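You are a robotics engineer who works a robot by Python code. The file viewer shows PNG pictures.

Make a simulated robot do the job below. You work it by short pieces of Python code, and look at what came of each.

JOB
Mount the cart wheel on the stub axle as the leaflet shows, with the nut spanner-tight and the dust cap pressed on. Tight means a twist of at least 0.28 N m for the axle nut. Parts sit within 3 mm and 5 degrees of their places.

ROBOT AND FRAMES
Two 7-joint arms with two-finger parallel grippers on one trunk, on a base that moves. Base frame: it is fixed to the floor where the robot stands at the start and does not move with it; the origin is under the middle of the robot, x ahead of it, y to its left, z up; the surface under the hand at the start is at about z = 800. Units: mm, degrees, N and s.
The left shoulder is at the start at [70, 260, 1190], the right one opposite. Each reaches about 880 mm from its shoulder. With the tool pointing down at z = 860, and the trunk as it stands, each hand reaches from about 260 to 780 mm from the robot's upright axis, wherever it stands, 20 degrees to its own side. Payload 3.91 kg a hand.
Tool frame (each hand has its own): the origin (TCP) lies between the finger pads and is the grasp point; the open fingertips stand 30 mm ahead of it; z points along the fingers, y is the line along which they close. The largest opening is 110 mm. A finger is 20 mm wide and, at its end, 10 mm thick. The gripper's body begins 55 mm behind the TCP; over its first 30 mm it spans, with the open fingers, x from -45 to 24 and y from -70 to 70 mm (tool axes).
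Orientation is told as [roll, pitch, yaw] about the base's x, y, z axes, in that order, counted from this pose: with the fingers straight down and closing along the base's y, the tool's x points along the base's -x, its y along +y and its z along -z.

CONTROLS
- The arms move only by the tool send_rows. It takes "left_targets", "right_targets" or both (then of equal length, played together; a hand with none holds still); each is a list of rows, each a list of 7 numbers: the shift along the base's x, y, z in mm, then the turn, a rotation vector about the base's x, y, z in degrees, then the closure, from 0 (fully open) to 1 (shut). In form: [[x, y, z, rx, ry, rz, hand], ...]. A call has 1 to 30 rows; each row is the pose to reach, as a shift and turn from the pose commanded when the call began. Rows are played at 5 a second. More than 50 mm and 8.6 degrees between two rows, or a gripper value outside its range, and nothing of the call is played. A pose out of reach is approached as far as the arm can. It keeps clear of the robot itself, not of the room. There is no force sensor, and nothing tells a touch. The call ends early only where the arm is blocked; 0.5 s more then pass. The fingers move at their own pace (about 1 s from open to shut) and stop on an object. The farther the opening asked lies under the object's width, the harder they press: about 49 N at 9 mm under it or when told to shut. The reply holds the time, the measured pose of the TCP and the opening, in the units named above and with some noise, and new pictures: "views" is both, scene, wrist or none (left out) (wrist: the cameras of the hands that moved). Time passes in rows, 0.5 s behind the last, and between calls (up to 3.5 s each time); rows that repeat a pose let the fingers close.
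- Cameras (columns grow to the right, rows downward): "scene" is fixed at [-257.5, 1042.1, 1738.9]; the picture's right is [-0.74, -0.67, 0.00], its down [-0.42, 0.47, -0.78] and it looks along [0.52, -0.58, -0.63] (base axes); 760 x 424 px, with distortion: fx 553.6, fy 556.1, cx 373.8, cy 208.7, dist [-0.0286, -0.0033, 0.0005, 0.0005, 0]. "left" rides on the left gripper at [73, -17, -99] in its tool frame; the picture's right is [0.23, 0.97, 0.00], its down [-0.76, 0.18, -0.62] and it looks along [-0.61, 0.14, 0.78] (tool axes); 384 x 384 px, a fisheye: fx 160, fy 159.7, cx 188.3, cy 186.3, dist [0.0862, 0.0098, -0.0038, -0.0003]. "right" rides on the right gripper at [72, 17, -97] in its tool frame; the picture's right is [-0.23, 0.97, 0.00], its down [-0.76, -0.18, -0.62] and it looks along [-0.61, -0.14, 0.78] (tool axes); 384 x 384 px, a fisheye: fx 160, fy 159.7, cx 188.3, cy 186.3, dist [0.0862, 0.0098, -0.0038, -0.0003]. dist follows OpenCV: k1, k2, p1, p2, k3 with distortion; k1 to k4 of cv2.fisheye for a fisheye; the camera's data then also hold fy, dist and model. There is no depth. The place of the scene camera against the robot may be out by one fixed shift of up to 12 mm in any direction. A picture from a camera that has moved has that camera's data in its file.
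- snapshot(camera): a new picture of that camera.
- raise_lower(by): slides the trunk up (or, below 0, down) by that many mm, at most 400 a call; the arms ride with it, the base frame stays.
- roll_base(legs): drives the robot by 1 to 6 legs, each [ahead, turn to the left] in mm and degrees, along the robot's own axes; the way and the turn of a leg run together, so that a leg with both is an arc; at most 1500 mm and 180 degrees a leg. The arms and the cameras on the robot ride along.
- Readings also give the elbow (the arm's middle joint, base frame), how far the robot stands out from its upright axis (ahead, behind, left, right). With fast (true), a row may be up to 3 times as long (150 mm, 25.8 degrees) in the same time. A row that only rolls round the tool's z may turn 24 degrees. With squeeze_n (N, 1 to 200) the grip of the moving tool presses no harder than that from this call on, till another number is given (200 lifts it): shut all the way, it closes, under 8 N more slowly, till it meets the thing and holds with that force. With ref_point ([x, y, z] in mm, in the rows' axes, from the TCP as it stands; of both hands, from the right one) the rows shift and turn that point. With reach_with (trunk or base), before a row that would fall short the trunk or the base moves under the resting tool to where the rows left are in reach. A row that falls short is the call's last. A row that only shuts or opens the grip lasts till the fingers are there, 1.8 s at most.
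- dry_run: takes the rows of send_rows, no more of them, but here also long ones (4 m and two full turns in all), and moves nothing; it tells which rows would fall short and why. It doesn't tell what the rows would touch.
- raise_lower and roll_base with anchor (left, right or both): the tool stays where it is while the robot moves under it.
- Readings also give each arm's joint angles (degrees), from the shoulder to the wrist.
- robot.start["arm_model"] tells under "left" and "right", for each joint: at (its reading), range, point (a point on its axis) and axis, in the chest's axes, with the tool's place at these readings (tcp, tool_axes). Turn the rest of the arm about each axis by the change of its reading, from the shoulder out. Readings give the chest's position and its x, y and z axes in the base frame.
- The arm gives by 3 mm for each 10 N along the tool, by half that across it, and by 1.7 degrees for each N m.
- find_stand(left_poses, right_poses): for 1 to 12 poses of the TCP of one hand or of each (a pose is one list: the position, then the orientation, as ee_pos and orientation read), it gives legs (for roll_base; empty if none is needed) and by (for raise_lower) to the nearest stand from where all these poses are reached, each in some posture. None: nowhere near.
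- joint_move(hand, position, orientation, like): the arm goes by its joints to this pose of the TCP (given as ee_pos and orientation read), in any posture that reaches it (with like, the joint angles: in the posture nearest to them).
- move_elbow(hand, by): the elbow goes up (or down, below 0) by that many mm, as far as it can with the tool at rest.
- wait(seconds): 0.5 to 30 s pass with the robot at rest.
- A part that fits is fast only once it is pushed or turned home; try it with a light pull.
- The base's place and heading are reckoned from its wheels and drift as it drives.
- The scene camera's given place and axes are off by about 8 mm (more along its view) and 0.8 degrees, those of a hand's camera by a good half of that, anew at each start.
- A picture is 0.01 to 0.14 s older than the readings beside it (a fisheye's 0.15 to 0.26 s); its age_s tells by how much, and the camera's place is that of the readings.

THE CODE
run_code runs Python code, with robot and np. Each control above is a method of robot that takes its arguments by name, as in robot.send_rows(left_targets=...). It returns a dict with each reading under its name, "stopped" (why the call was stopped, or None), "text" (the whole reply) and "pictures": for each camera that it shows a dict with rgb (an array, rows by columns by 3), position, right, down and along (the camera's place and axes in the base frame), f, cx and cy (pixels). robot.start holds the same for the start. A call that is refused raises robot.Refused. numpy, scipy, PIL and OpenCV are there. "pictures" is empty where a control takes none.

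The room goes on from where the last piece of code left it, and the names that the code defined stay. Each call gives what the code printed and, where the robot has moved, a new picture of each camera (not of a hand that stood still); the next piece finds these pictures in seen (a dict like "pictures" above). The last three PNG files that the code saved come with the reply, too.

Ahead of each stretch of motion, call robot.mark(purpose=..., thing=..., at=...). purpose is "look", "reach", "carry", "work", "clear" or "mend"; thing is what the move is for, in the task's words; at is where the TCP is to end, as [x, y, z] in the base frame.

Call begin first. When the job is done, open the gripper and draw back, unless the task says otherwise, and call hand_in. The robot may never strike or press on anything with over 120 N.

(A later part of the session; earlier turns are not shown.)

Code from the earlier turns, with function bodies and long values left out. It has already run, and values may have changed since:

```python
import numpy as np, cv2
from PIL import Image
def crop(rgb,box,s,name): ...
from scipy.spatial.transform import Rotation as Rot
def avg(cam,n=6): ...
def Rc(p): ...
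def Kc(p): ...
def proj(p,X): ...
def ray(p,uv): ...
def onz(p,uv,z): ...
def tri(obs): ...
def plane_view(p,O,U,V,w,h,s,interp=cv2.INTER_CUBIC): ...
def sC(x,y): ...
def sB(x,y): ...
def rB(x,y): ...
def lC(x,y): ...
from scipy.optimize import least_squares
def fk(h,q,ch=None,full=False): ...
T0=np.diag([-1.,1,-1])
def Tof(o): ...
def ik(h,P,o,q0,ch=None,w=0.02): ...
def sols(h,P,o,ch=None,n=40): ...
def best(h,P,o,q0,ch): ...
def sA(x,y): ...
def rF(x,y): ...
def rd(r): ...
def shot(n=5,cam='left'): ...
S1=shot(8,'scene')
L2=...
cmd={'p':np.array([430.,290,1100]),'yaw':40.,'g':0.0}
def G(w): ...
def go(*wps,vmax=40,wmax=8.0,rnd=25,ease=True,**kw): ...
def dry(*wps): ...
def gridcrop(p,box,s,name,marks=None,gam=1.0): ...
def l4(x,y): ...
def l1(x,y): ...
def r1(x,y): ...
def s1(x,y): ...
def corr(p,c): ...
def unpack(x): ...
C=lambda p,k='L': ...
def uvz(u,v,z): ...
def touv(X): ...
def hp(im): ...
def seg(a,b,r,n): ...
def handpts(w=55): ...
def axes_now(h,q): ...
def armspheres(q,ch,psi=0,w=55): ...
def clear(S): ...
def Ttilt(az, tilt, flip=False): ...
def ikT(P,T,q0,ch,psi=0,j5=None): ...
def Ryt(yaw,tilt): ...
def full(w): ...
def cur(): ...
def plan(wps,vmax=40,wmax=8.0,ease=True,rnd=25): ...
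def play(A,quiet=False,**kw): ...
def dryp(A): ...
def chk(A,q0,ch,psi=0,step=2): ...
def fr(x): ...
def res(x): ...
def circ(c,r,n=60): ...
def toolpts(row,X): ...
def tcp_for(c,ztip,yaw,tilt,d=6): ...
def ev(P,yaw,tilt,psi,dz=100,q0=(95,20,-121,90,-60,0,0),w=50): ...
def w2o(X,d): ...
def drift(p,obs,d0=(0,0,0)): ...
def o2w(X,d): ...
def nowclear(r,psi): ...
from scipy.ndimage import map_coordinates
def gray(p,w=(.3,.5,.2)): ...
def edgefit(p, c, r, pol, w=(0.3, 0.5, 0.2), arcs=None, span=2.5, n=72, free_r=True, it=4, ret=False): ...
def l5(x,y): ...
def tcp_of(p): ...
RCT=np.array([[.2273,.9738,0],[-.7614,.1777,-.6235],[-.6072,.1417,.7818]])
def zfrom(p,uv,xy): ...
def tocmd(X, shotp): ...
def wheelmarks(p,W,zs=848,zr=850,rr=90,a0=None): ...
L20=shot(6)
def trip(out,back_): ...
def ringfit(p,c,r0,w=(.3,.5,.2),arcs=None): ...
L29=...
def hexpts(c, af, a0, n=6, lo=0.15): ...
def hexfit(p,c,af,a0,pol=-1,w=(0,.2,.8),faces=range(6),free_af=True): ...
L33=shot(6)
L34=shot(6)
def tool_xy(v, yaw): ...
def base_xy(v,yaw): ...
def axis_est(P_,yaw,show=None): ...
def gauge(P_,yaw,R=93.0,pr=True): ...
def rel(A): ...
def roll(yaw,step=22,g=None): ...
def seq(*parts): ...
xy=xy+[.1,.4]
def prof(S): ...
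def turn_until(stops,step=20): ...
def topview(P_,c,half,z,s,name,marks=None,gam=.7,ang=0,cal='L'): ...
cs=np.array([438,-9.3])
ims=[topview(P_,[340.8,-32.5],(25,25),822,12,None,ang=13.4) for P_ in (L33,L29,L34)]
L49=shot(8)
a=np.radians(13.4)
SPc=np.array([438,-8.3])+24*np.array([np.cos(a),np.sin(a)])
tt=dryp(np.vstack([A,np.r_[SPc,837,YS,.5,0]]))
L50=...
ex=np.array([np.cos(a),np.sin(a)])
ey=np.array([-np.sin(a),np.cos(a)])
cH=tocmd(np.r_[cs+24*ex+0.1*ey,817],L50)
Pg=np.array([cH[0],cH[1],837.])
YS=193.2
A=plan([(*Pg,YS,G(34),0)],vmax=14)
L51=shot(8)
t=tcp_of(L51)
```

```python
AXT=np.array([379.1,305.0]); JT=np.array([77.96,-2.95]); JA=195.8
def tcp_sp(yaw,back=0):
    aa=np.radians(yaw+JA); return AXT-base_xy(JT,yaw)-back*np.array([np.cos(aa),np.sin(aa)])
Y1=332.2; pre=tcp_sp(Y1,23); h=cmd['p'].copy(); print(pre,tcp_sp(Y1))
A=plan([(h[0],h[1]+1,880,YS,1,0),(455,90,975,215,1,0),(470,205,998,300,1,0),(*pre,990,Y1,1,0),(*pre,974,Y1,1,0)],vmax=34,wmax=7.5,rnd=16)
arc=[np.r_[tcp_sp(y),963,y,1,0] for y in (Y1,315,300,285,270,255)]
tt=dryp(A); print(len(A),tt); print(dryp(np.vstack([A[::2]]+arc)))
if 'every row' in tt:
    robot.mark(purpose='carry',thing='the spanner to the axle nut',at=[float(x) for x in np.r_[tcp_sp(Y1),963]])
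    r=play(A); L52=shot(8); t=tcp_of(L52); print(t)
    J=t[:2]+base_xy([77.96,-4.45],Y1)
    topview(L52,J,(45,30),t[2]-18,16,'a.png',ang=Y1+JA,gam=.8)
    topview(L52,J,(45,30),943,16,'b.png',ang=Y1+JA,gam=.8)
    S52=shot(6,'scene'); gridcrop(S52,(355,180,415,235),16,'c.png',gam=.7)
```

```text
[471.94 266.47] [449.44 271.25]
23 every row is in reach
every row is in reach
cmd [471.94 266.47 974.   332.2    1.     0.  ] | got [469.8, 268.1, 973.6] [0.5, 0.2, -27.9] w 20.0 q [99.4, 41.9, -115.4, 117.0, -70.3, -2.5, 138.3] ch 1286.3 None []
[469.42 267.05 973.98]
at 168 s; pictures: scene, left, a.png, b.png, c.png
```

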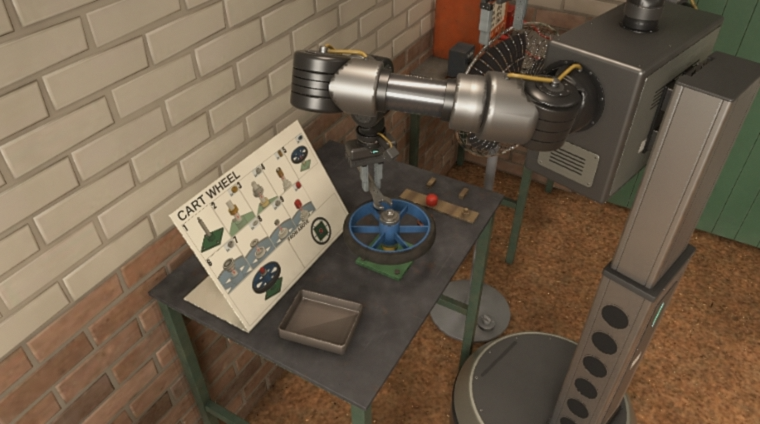

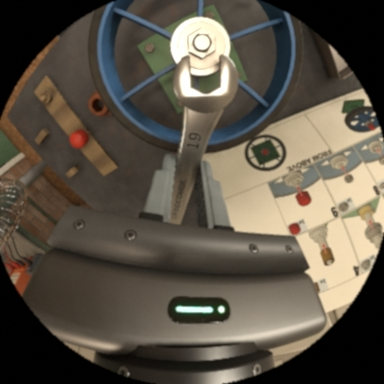

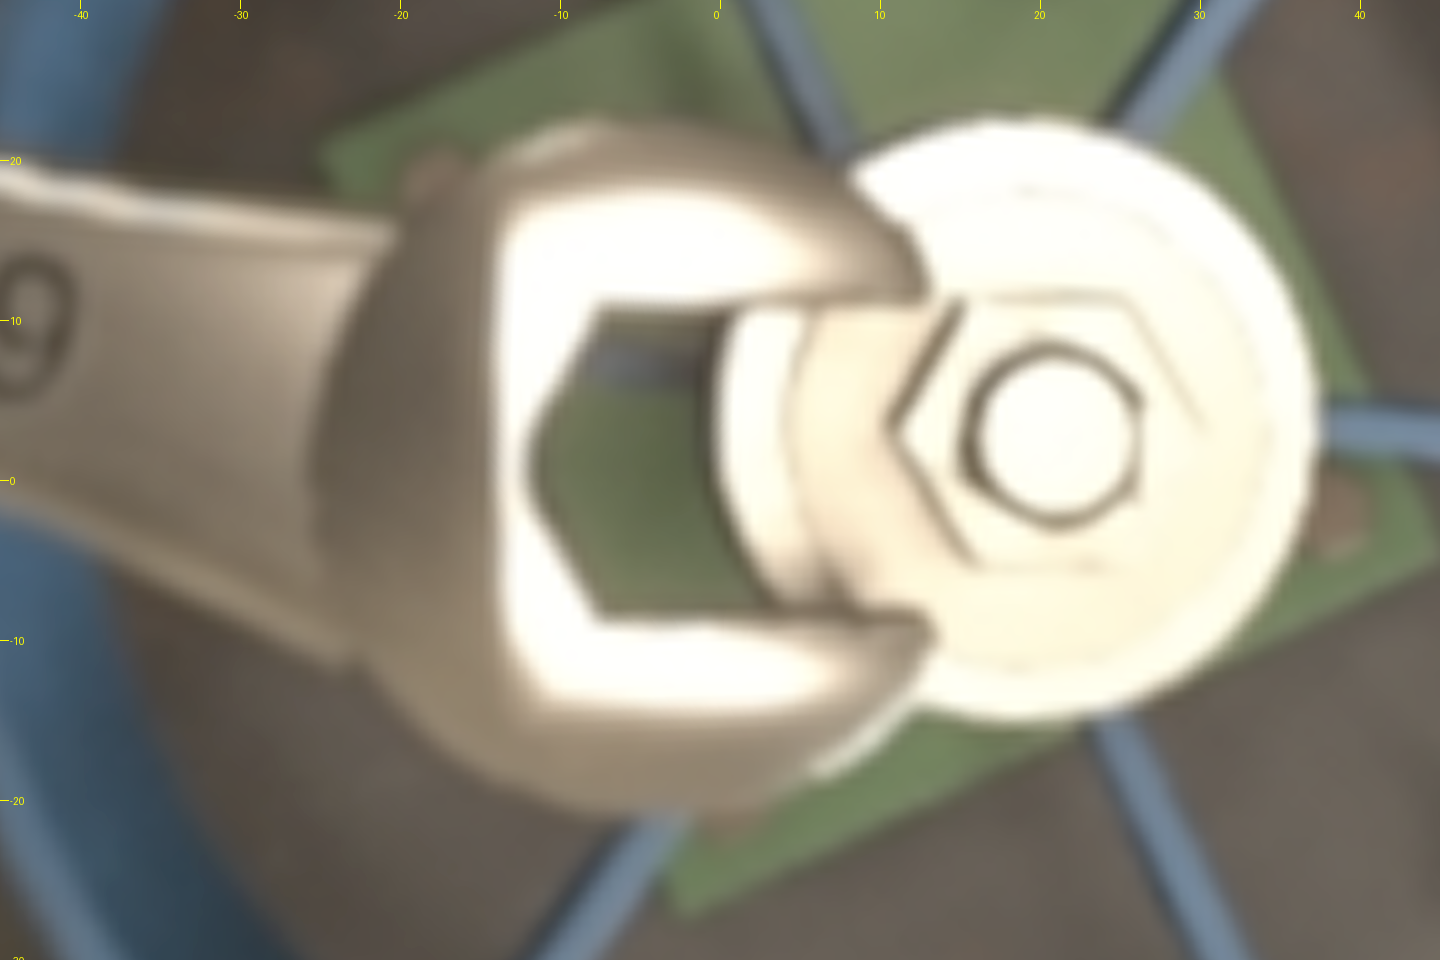

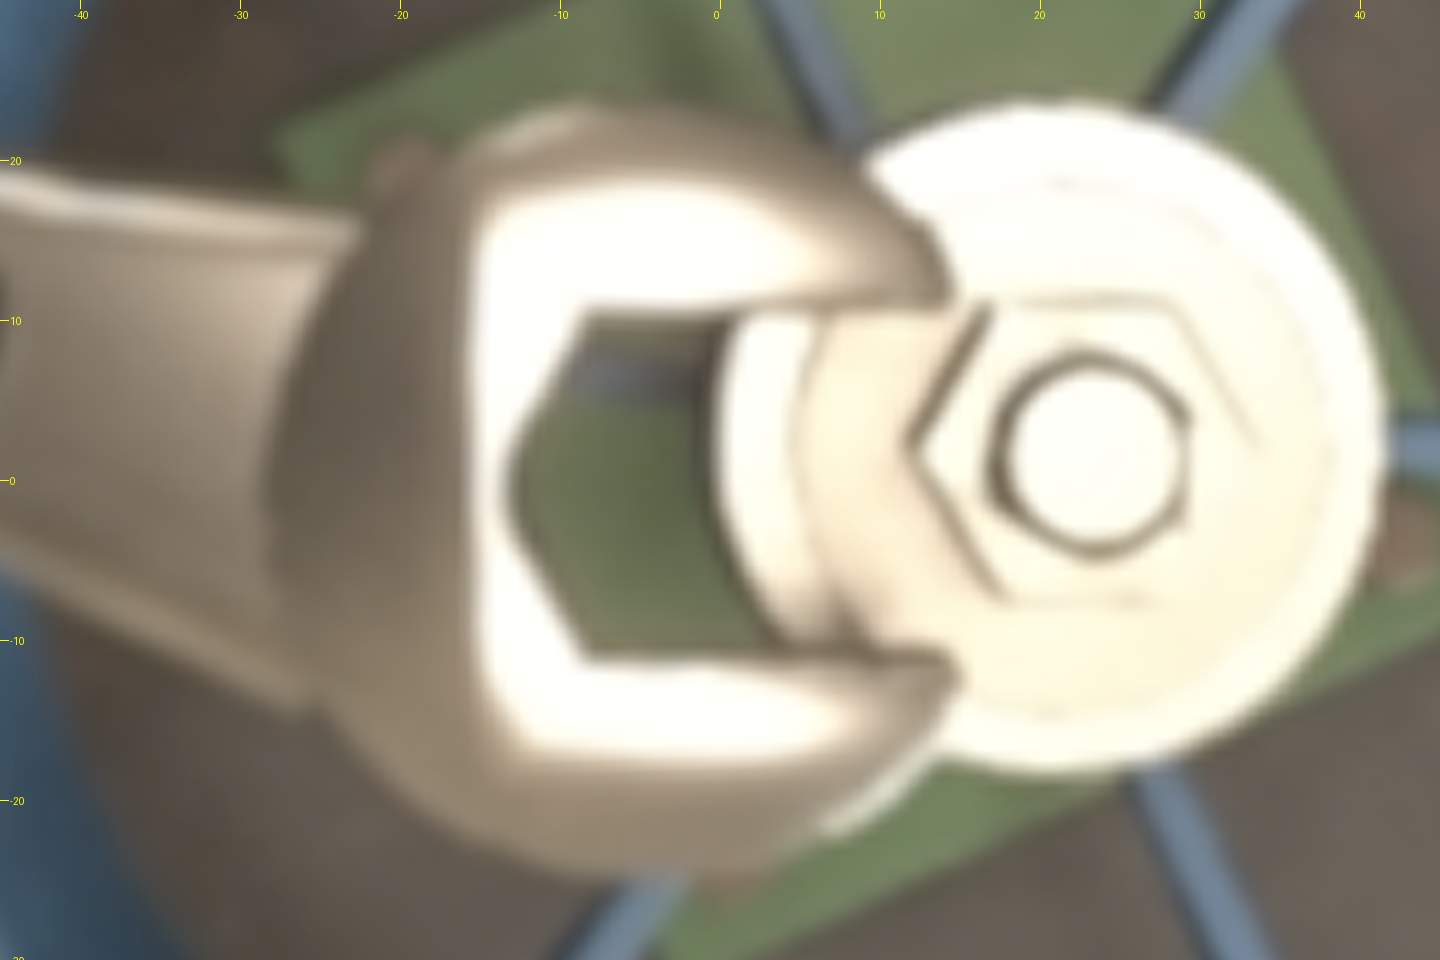

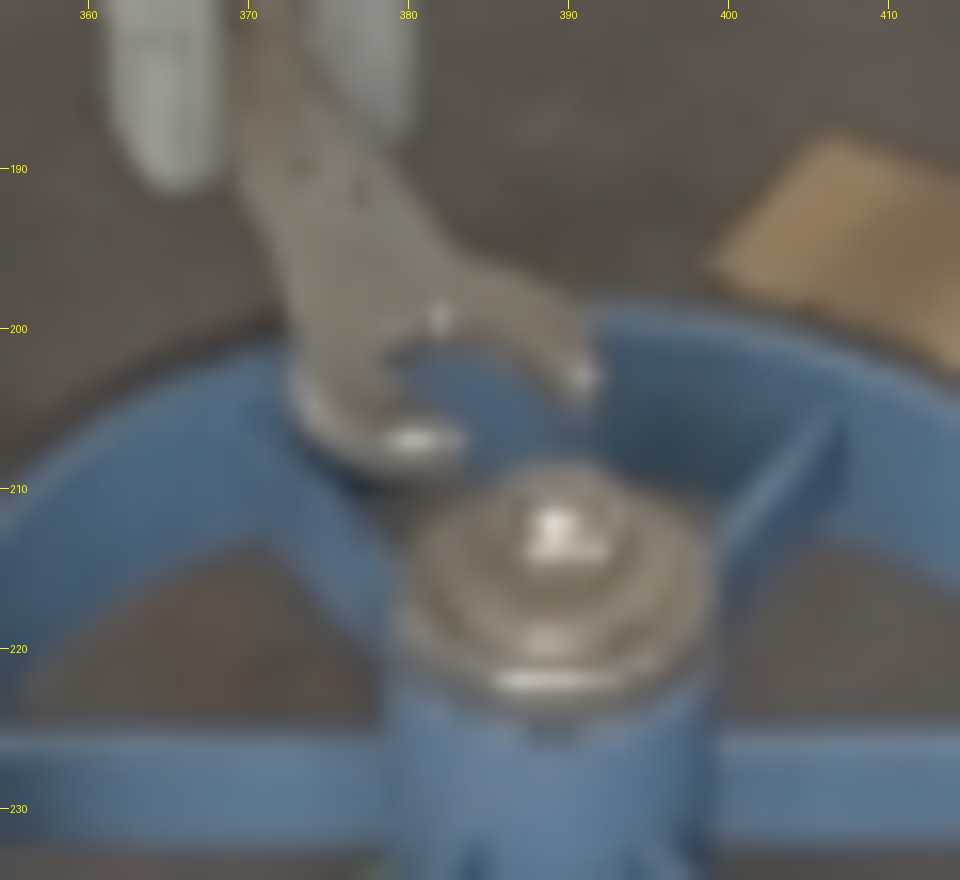

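```python
aa=np.radians(Y1+JA); ja=np.array([np.cos(aa),np.sin(aa)]); jn=np.array([-ja[1],ja[0]])
pre=pre+0.9*jn; ZS=961.3
r=play([(*pre,z,Y1,1,0) for z in (971,966,963,ZS)])
L53=shot(8); t=tcp_of(L53); print(t); J=t[:2]+base_xy([77.96,-4.45],Y1)
topview(L53,J,(45,30),t[2]-18,16,'a.png',ang=Y1+JA,gam=1.3)
S53=shot(6,'scene'); gridcrop(S53,(355,180,415,235),16,'c.png',gam=.7)
```

```text
cmd [471.75 265.59 961.3  332.2    1.     0.  ] | got [471.1, 266.2, 959.7] [0.5, 0.2, -27.9] w 20.0 q [97.6, 41.5, -115.7, 116.0, -69.5, -3.9, 137.8] ch 1286.2 None []
[470.4  265.97 961.22]
at 169 s; pictures: scene, left, a.png, c.png
```

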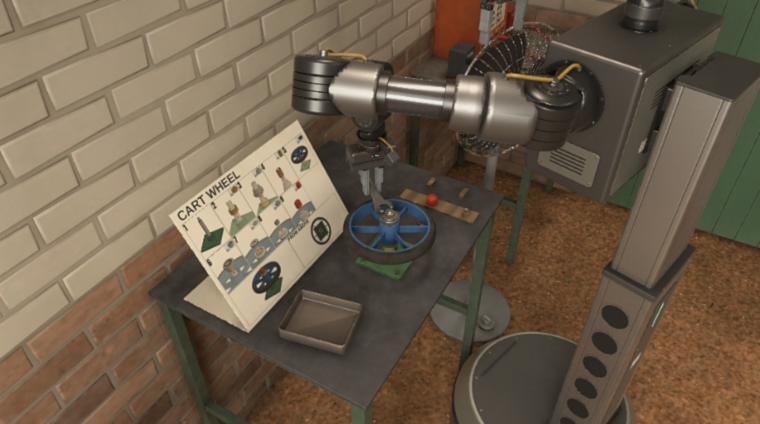

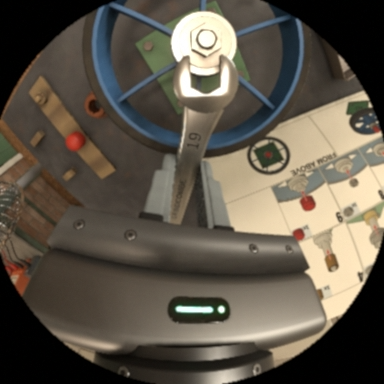

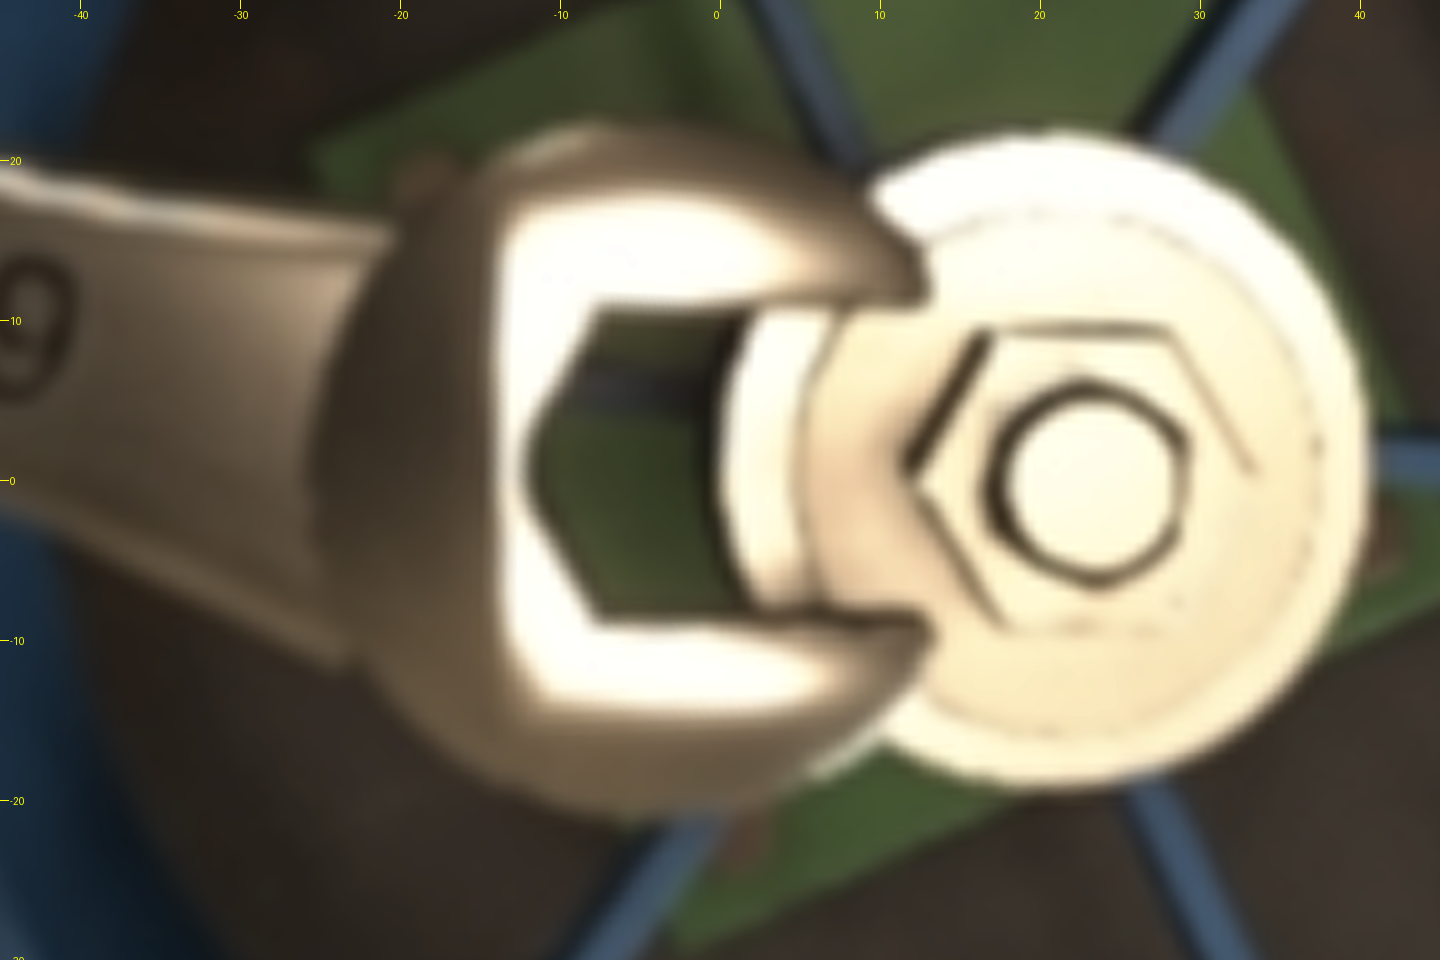

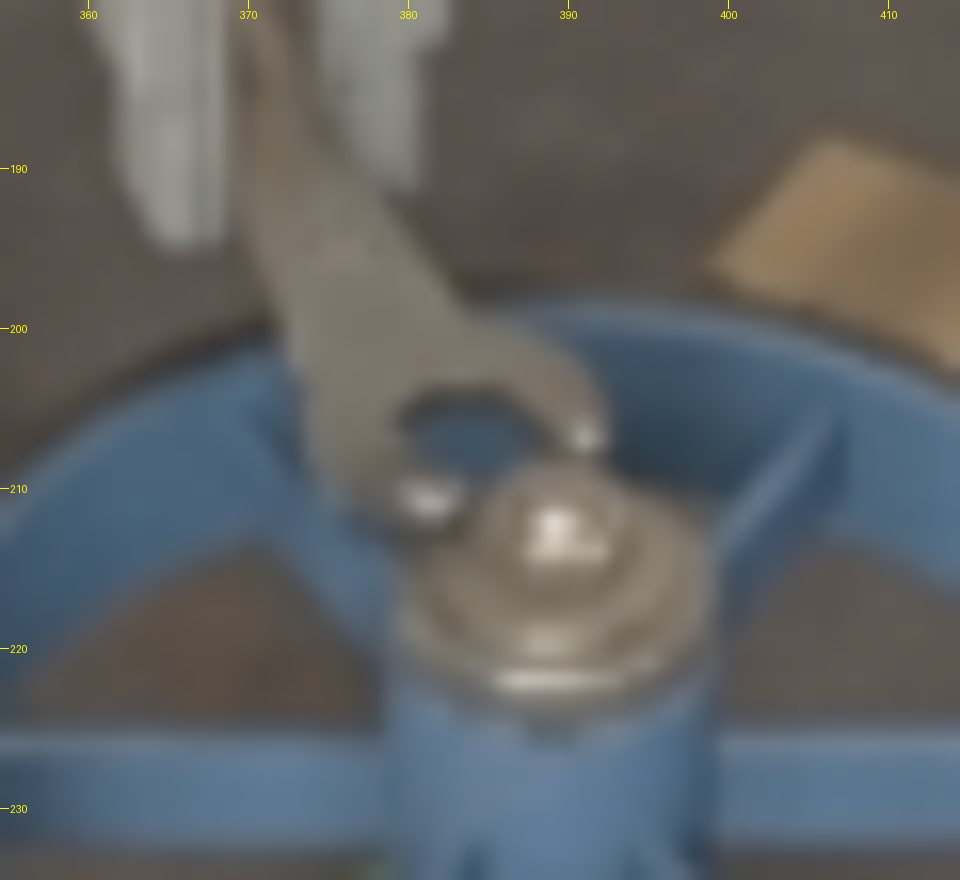

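```python
pre=pre-0.8*jn
robot.mark(purpose='work',thing='the axle nut, with the spanner',at=[float(x) for x in np.r_[tcp_sp(300),ZS]])
r=play([(*(pre+s_*ja),ZS,Y1,1,0) for s_ in (2,5,9,13,17,20.5,22.8)]); ENG=cmd['p'][:2].copy()
L54=shot(8); t=tcp_of(L54); print(t); J=t[:2]+base_xy([77.96,-4.45],Y1)
topview(L54,J,(45,30),t[2]-18,16,'a.png',ang=Y1+JA,gam=1.3)
S54=shot(6,'scene'); gridcrop(S54,(355,180,415,235),16,'c.png',gam=.7)
```

```text
cmd [449.61 271.11 961.3  332.2    1.     0.  ] | got [449.5, 273.6, 961.4] [0.5, 0.0, -28.1] w 20.0 q [97.6, 43.5, -115.6, 121.0, -70.1, -5.9, 140.3] ch 1286.2 None []
[448.04 270.08 960.44]
at 171 s; pictures: scene, left, a.png, c.png
```

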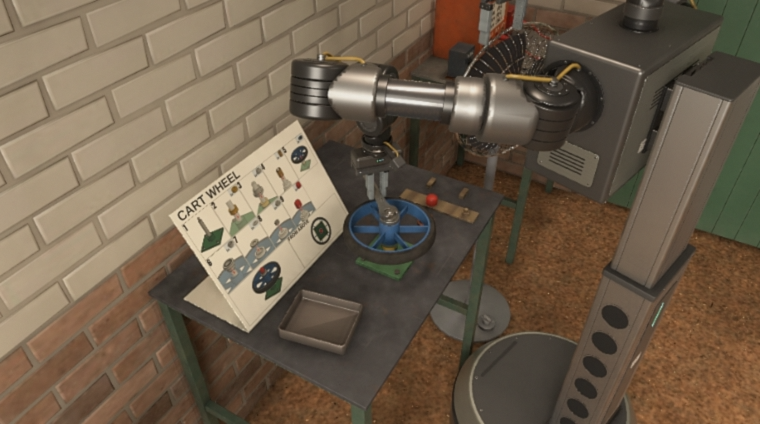

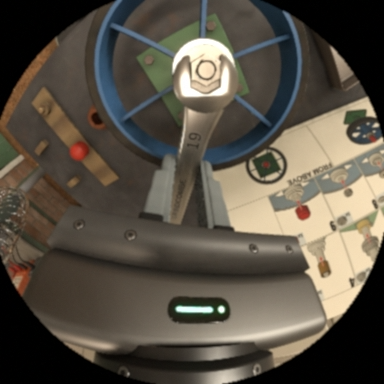

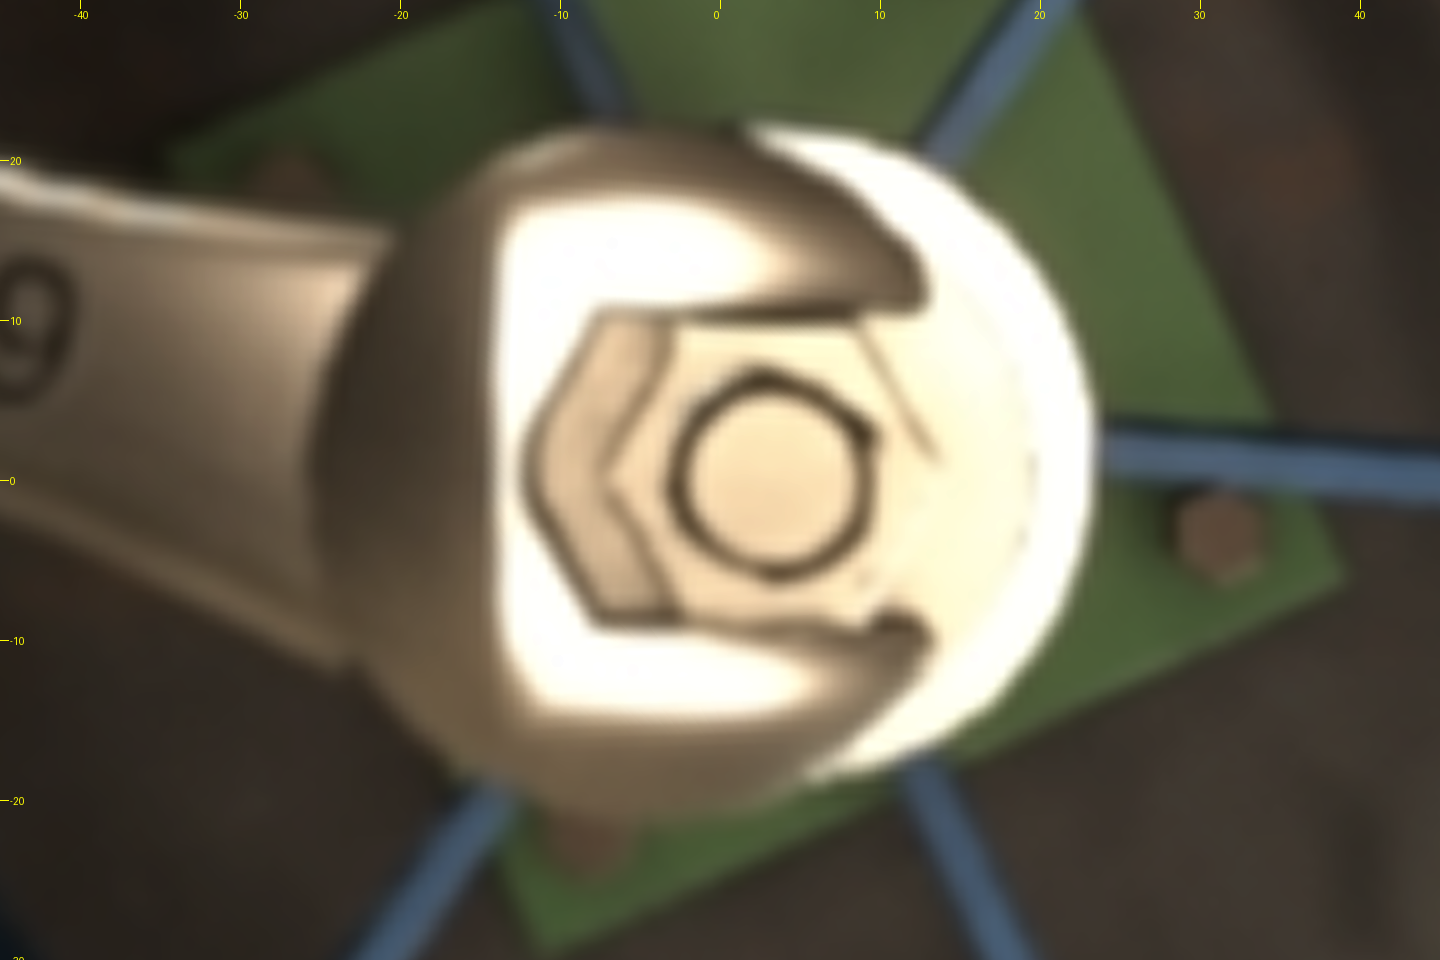

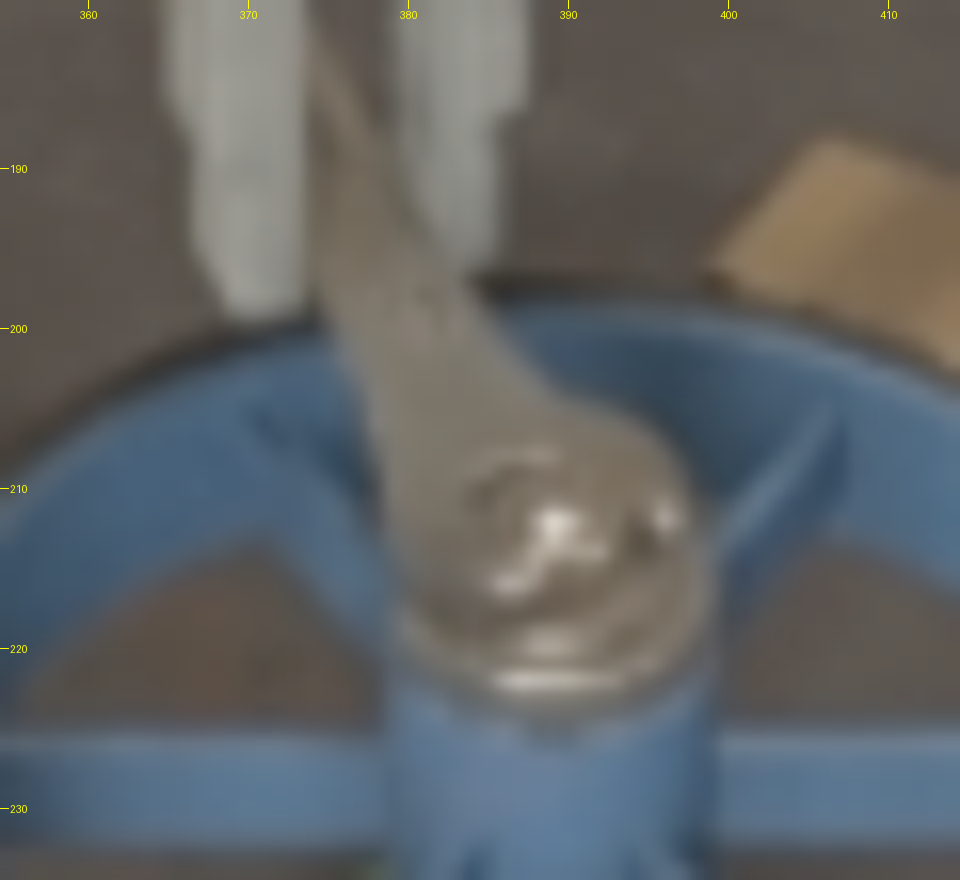

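```python
def track(Sa,Sb,box,guess):
    a_=gray(Sa).astype(np.float32); b_=gray(Sb).astype(np.float32); ys,xs=np.mgrid[box[1]:box[3],box[0]:box[2]]
    f=lambda d:(map_coordinates(b_,[ys+d[1],xs+d[0]],order=3)-a_[ys,xs]).ravel()
    s=least_squares(f,guess,loss='soft_l1',f_scale=4,diff_step=1e-3); return s.x
Sc=C(S53,'S'); gridcrop(S53,(340,135,405,200),14,'a.png',gam=.6); gridcrop(S54,(340,135,405,200),14,'b.png',gam=.6)
for nm,box,dz in (('body',(353,153,372,166),80),('finger',(361,174,369,192),-5)):
    P0=np.r_[pre+0.8*jn,ZS+dz]+np.r_[-30*jn,0]; pred=proj(Sc,P0+np.r_[22.8*ja-.8*jn,0])-proj(Sc,P0)
    print(nm,'pred',pred,'seen',track(S53,S54,box,pred))
for P_ in (L52,L53,L54): print(tcp_of(P_),np.degrees(Rot.from_matrix(Rc(P_).T@RCT@T0.T).as_euler('xyz')))
```

```text
body pred [5.38 4.73] seen [5.   4.61]
finger pred [5.17 4.89] seen [4.68 4.47]
[469.42 267.05 973.98] [  0.47   0.29 -27.87]
[470.4  265.97 961.22] [  0.54   0.19 -27.96]
[448.04 270.08 960.44] [  0.65   0.05 -28.15]
at 171 s; pictures: a.png, b.png
```

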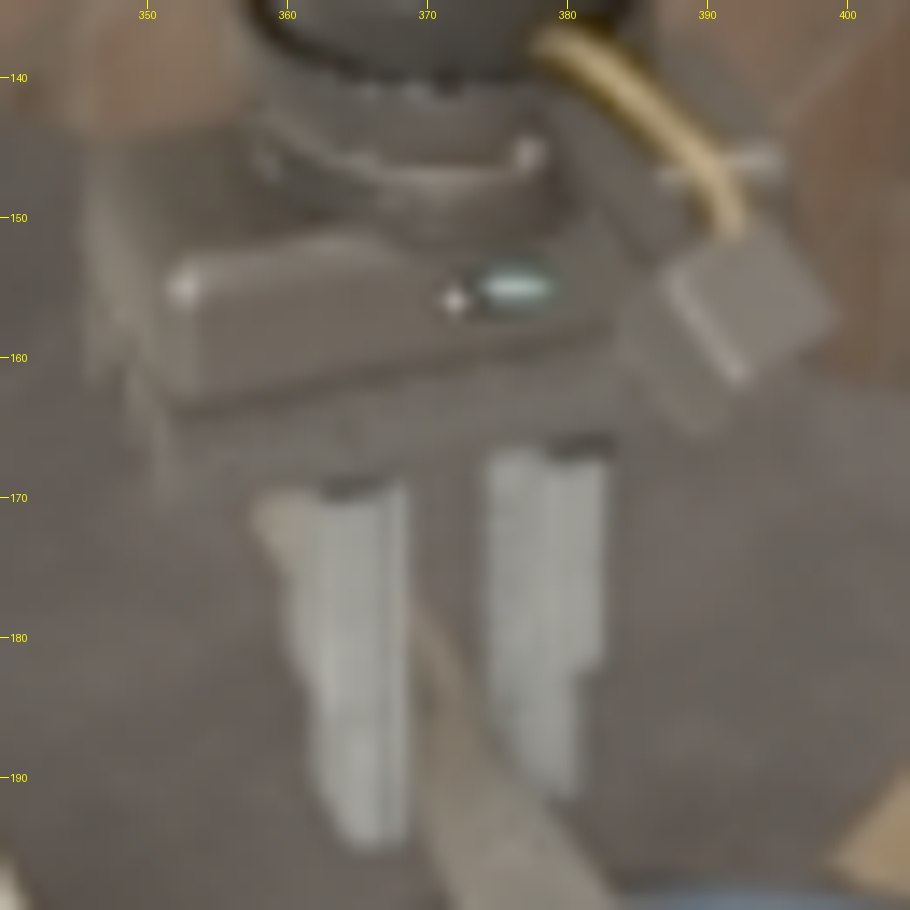

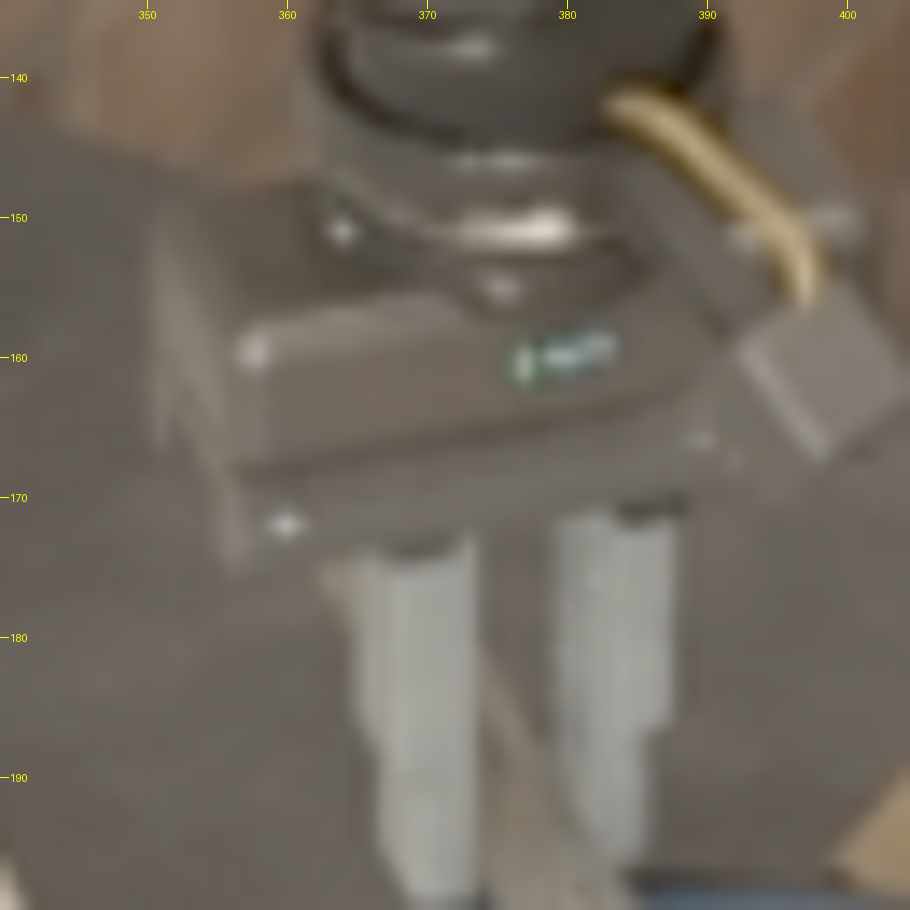

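```python
RAD=ENG-AXT
def arcpt(y): return AXT+(Rot.from_euler('z',y-Y1,degrees=True).as_matrix()[:2,:2]@RAD)
def plate_angle(P_):
    # true rotation of the view from the plate's four edges
    p=C(P_); t=tcp_of(P_); g=gray(P_,(-.6,1,-.4)); c=np.r_[t[:2]+base_xy([80.5,-4.5],cmd['yaw']),808.5]; th=13.0
    for it in range(4):
        E=[];K=[]
        for k in range(4):
            a_=np.radians(th+90*k); n=np.array([np.cos(a_),np.sin(a_),0]); tt=np.array([-n[1],n[0],0]); s_=np.linspace(-55,55,45); u=np.linspace(-5,5,41)
            X=c+n*60+tt*s_[:,None]; uv=proj(p,X[:,None,:]+n*u[None,:,None]); I=map_coordinates(g,[uv[...,1],uv[...,0]],order=3); d=-np.gradient(I,axis=1)
            m=d.max(1); Wt=np.maximum(d-.6*m[:,None],0); uu=(Wt*u).sum(1)/(Wt.sum(1)+1e-9)
            B_=map_coordinates(gray(P_,(-1,0,1)),[uv[...,1],uv[...,0]],order=1); Gr=map_coordinates(gray(P_),[uv[...,1],uv[...,0]],order=1)
            ok=(I[:,:6].mean(1)>14)&(I[:,-6:].mean(1)<6)&(B_.max(1)<-3)&(Gr.max(1)<150)
            E+=list((X+n*uu[:,None])[ok]); K+=[k]*int(ok.sum())
        E=np.array(E);K=np.array(K)
        f=lambda x:(E[:,0]-x[0])*np.cos(np.radians(x[2]+90*K))+(E[:,1]-x[1])*np.sin(np.radians(x[2]+90*K))-x[3]
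        s=least_squares(f,[c[0],c[1],th,60],loss='soft_l1',f_scale=.2); c[:2]=s.x[:2]; th=s.x[2]
    return th,np.bincount(K,minlength=4),np.std(s.fun)
SPL=[]
def sp_measure(P_,name=None,r=None):
    p=C(P_); t=tcp_of(P_); y=cmd['yaw']; e=np.degrees(Rot.from_matrix(Rc(P_).T@RCT@T0.T).as_euler('xyz')); yr=y+((e[2]-y+180)%360-180)
    c=np.r_[t[:2]+base_xy([80.5,-4.5],yr),t[2]-18]
    a_=edgefit(p,c,5.0,-1,span=1.6); b_=edgefit(p,a_[0],6.4,1,span=1.2); n=tool_xy(((a_[0]+b_[0])/2-t)[:2],yr)
    th,cnt,sd=plate_angle(P_); ytrue=yr-(th-13.0)
    # direction from the nut to the grip, against the commanded one
    ang=lambda v:np.degrees(np.arctan2(v[1],v[0]))
    real=ang(-base_xy(n,ytrue)); want=ang(cmd['p'][:2]-AXT); lag=(real-want+180)%360-180
    SPL.append((y,yr,ytrue,n,lag)); print('cmd %.1f  yaw read %+.2f  by plate %+.2f'%(y,yr-y,ytrue-y),cnt,'nut in tool',n,'lag %.2f deg = %.2f mm'%(lag,np.radians(lag)*np.linalg.norm(n)))
    if name: topview(P_,t[:2]+base_xy([77.96,-4.45],yr),(30,25),t[2]-18,12,name,ang=yr+JA,gam=1.2)
sp_measure(L54)
def swing(y,step=2.5):
    n=max(1,int(np.ceil(abs(y-cmd['yaw'])/step))); return play([(*arcpt(v),ZS,v,1,0) for v in np.linspace(cmd['yaw'],y,n+1)[1:]])
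r=swing(Y1-3.5); L55=shot(6); sp_measure(L55,'a.png')
r=swing(Y1-10); L56=shot(6); sp_measure(L56,'b.png')
```

```text
cmd 332.2  yaw read -0.35  by plate -0.67 [ 3 35 31 36] nut in tool [81.12 -5.97] lag 1.41 deg = 2.00 mm
cmd [447.41 266.87 961.3  328.7    1.     0.  ] | got [447.4, 269.6, 960.8] [0.1, 0.4, -31.2] w 20.0 q [97.4, 43.0, -115.5, 121.1, -70.1, -5.4, 137.8] ch 1286.4 None []
cmd 328.7  yaw read +0.00  by plate -0.04 [ 4 36 31 35] nut in tool [77.76 -5.21] lag 1.65 deg = 2.25 mm
cmd [442.66 259.38 961.3  322.2    1.     0.  ] | got [441.7, 261.2, 960.1] [0.2, 0.3, -37.9] w 20.0 q [97.3, 42.0, -115.3, 122.4, -70.3, -6.1, 133.4] ch 1286.4 None []
cmd 322.2  yaw read +0.01  by plate -0.10 [ 4 40 31 32] nut in tool [77.74 -5.25] lag 1.64 deg = 2.23 mm
at 173 s; pictures: scene, left, a.png, b.png
```

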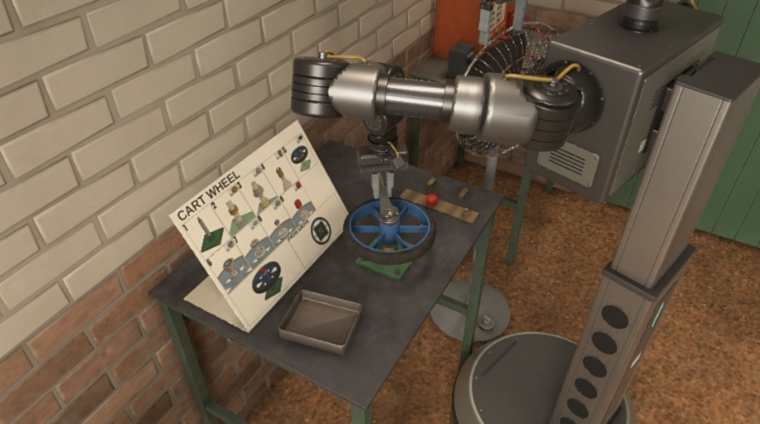

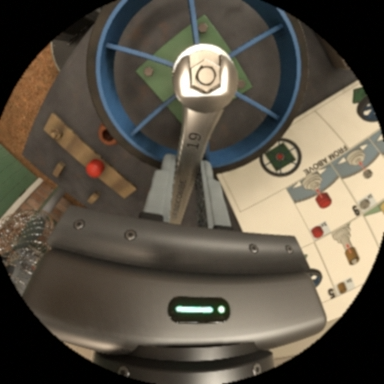

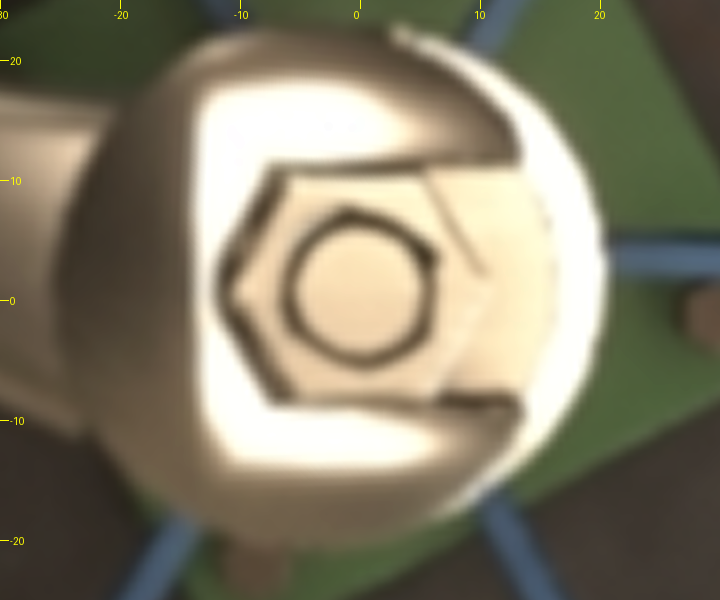

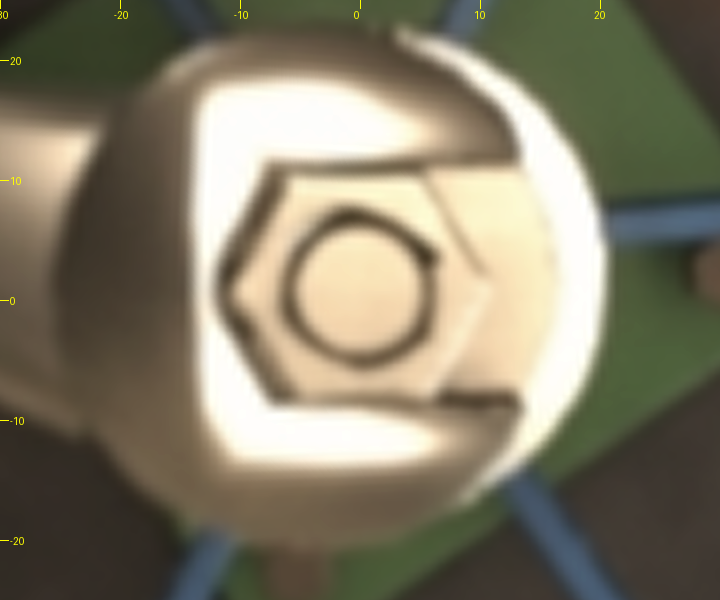

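```python
base=1.64
for k,y in enumerate((Y1-18,Y1-26,Y1-34,Y1-42)):
    r=swing(y,2.7); L57=shot(6); sp_measure(L57,'abc'[k%3]+'.png')
    if SPL[-1][-1]-base>.45: break
```

```text
cmd [435.69 250.98 961.3  314.2    1.     0.  ] | got [434.9, 253.0, 961.2] [0.1, 0.3, -45.9] w 20.0 q [97.4, 40.7, -116.3, 123.8, -69.3, -7.0, 127.8] ch 1288.3 None []
cmd 314.2  yaw read -0.14  by plate +1.26 [ 5 41 31 25] nut in tool [77.67 -5.3 ] lag 3.03 deg = 4.12 mm
at 174 s; pictures: scene, left, a.png
```

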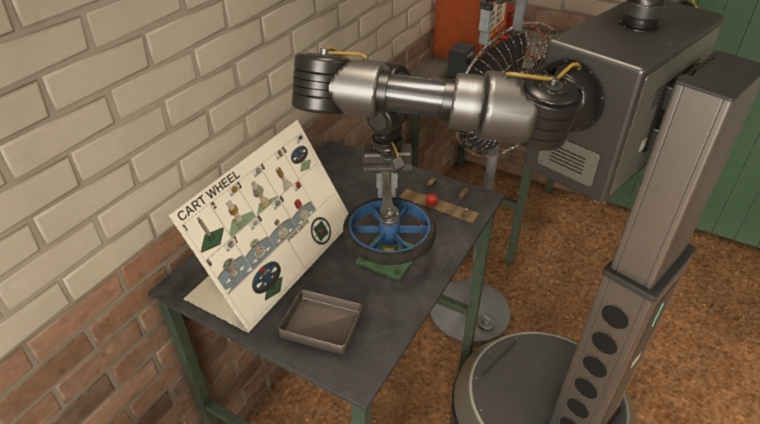

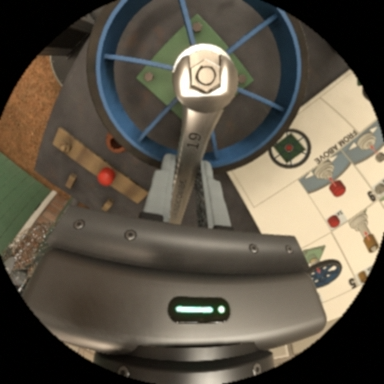

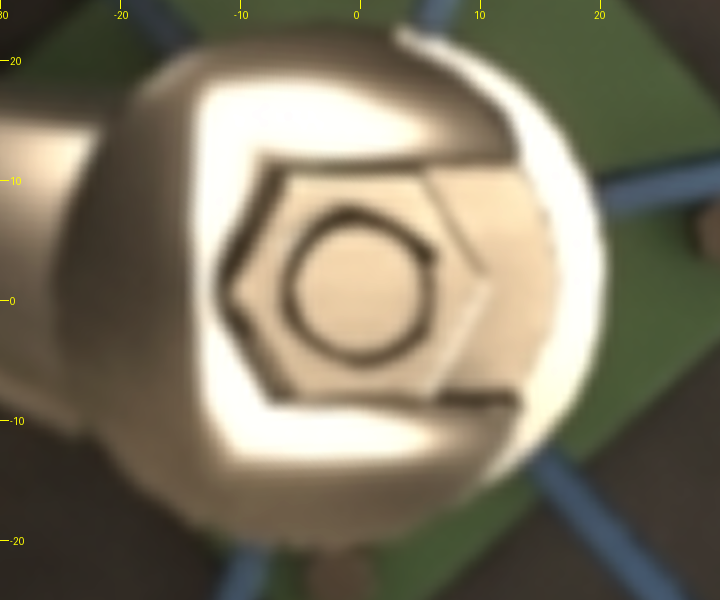

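```python
for P_ in (L57,): print(plate_angle(P_))
def table_rot(Pa,Pb):
    # rotation/shift between two views of the table plane round the wheel, given the read camera poses
    ims=[];ms=[]
    for P_ in (Pa,Pb):
        p=C(P_); O=np.array([200,520,808.]); im=plane_view(p,O,[1,0,0],[0,-1,0],420,520,1.0)
        ims.append(cv2.cvtColor(im,cv2.COLOR_RGB2GRAY).astype(np.float32))
    return ims
def feats(P_):
    p=C(P_); out=[]
    red=lambda P:(P['rgb'][...,0].astype(float)-P['rgb'][...,1])
    for X,rad,w in (([430.3,73.8,822],11,(1,-1,0)),):
        uv=proj(p,X); ys,xs=np.mgrid[0:384,0:384]; g=gray(P_,w); m=(np.hypot(xs-uv[0],ys-uv[1])<rad+4)*np.clip(g-45,0,25); u=(m*xs).sum()/m.sum(); v=(m*ys).sum()/m.sum()
        out.append(onz(p,(u,v),X[2]))
    return out[0]
def sp2(P_,y,cmdxy):
    p=C(P_); t=tcp_of(P_); e=np.degrees(Rot.from_matrix(Rc(P_).T@RCT@T0.T).as_euler('xyz')); yr=y+((e[2]-y+180)%360-180)
    c=np.r_[t[:2]+base_xy([77.8,-5.2],yr),t[2]-18]
    a_=edgefit(p,c,5.0,-1,span=1.6); b_=edgefit(p,a_[0],6.4,1,span=1.2); nb=((a_[0]+b_[0])/2)[:2]; n=tool_xy(nb-t[:2],yr)
    cap=feats(P_)[:2]-nb; capang=np.degrees(np.arctan2(cap[1],cap[0]))
    ang=lambda v:np.degrees(np.arctan2(v[1],v[0])); lag=(ang(-base_xy(n,yr))-ang(cmdxy-AXT)+180)%360-180
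    print('cmd %.1f yaw read %+.2f  nut in tool'%(y,yr-y),n,'cap bearing %.2f'%capang,'lag(read) %.2f deg'%lag); return lag,capang
for P_,y in ((L54,Y1),(L55,Y1-3.5),(L56,Y1-10),(L57,Y1-18)): sp2(P_,y,arcpt(y))
ims=[topview(P_,AXT,(80,80),808.5,4,None,ang=13,gam=.7) for P_ in (L55,L56,L57)]; Image.fromarray(np.hstack(ims)).save('a.png')
```

```text
(np.float64(11.596652218535827), array([ 5, 41, 31, 25]), np.float64(0.2023559584385341))
cmd 332.2 yaw read -0.35  nut in tool [77.79 -5.32] cap bearing -78.07 lag(read) 1.43 deg
cmd 328.7 yaw read +0.00  nut in tool [77.76 -5.21] cap bearing -77.58 lag(read) 1.70 deg
cmd 322.2 yaw read +0.01  nut in tool [77.74 -5.25] cap bearing -77.51 lag(read) 1.74 deg
cmd 314.2 yaw read -0.14  nut in tool [77.67 -5.3 ] cap bearing -79.06 lag(read) 1.63 deg
at 174 s; pictures: a.png
```

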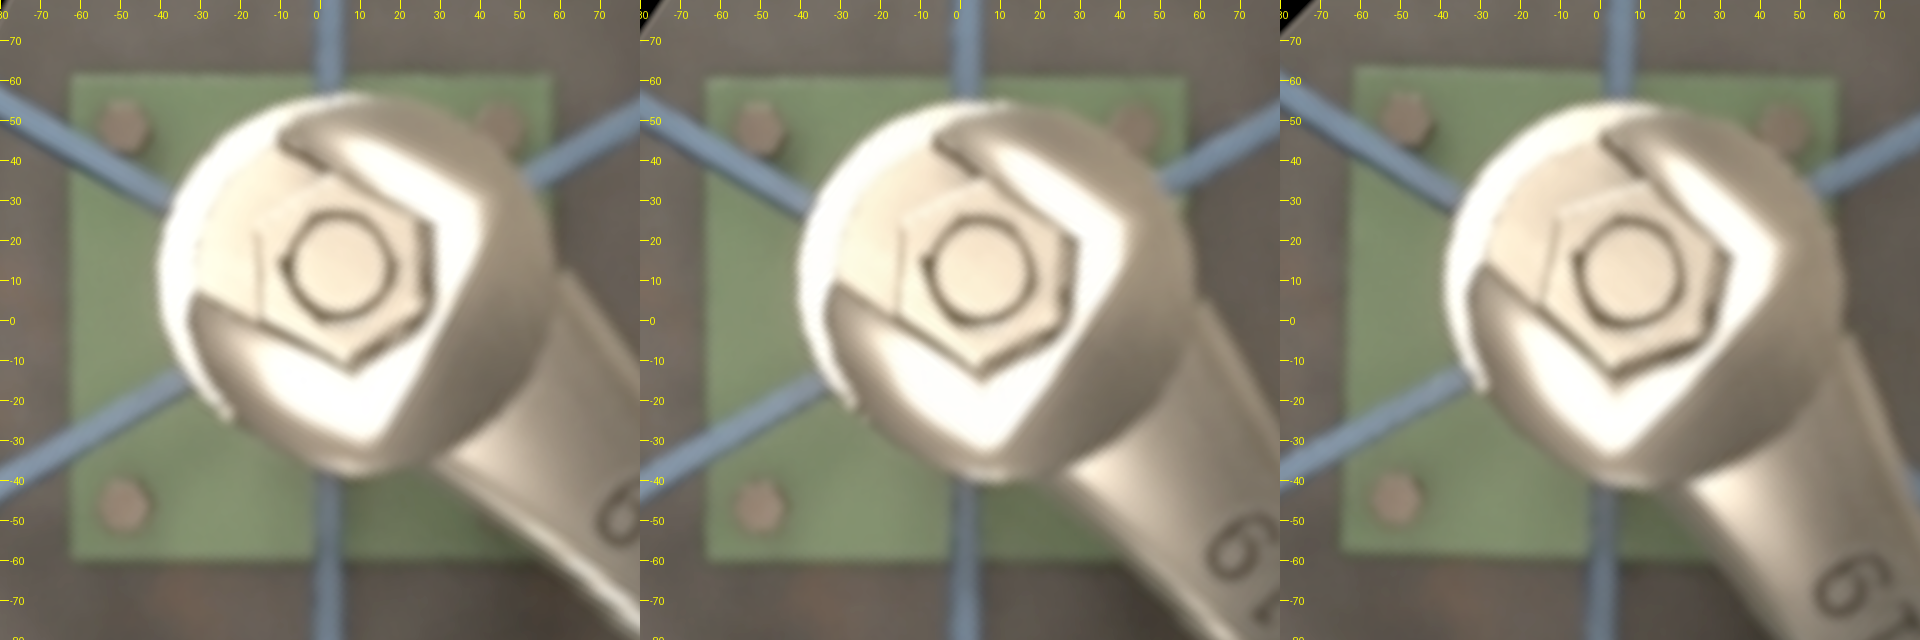

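```python
for i in range(3):
    P_=shot(2); print('age',P_['age_s'],plate_angle(P_)); sp2(P_,Y1-18,arcpt(Y1-18))
L58=shot(6); sp_measure(L58)
print([P['age_s'] for P in (L53,L54,L55,L56,L57)])
for P_ in (seen['left'],): print('seen',plate_angle(P_))
```

```text
age 0.223 (np.float64(11.592973164638975), array([ 5, 41, 30, 23]), np.float64(0.2373056353245124))
cmd 314.2 yaw read -0.14  nut in tool [77.67 -5.3 ] cap bearing -79.06 lag(read) 1.63 deg
age 0.223 (np.float64(11.575254852727163), array([ 4, 41, 31, 27]), np.float64(0.22853157556031686))
cmd 314.2 yaw read -0.14  nut in tool [77.67 -5.3 ] cap bearing -79.06 lag(read) 1.63 deg
age 0.223 (np.float64(11.539528848933733), array([ 5, 41, 31, 26]), np.float64(0.2557498606241889))
cmd 314.2 yaw read -0.14  nut in tool [77.67 -5.3 ] cap bearing -79.06 lag(read) 1.63 deg
cmd 314.2  yaw read -0.14  by plate +1.33 [ 5 41 31 27] nut in tool [77.67 -5.3 ] lag 3.11 deg = 4.23 mm
[0.229, 0.22, 0.216, 0.21, 0.223]
seen (np.float64(11.607656969544799), array([ 5, 41, 31, 28]), np.float64(0.21368342913516566))
at 174 s; pictures: none, as the robot has not moved
```

```python
r=robot.wait(seconds=0.5); rd(r)
L58=shot(6); sp_measure(L58,'a.png'); sp2(L58,Y1-18,arcpt(Y1-18))
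```

```text
{'stopped': None, 'time_s': 174.6, 'left_ee_pos': [434.8, 252.9, 961.1], 'left_orientation': [0.1, 0.3, -46.0], 'left_width': 20.0, 'left_joint angles': [97.4, 40.7, -116.3, 123.8, -69.3, -6.9, 127.7], 'chest position': [1.2, 1.3, 1288.3]}
cmd 314.2  yaw read -0.26  by plate -0.31 [ 5 41 30 25] nut in tool [77.7  -5.32] lag 1.47 deg = 2.00 mm
cmd 314.2 yaw read -0.26  nut in tool [77.7  -5.32] cap bearing -77.63 lag(read) 1.53 deg
at 175 s; pictures: scene, a.png
```

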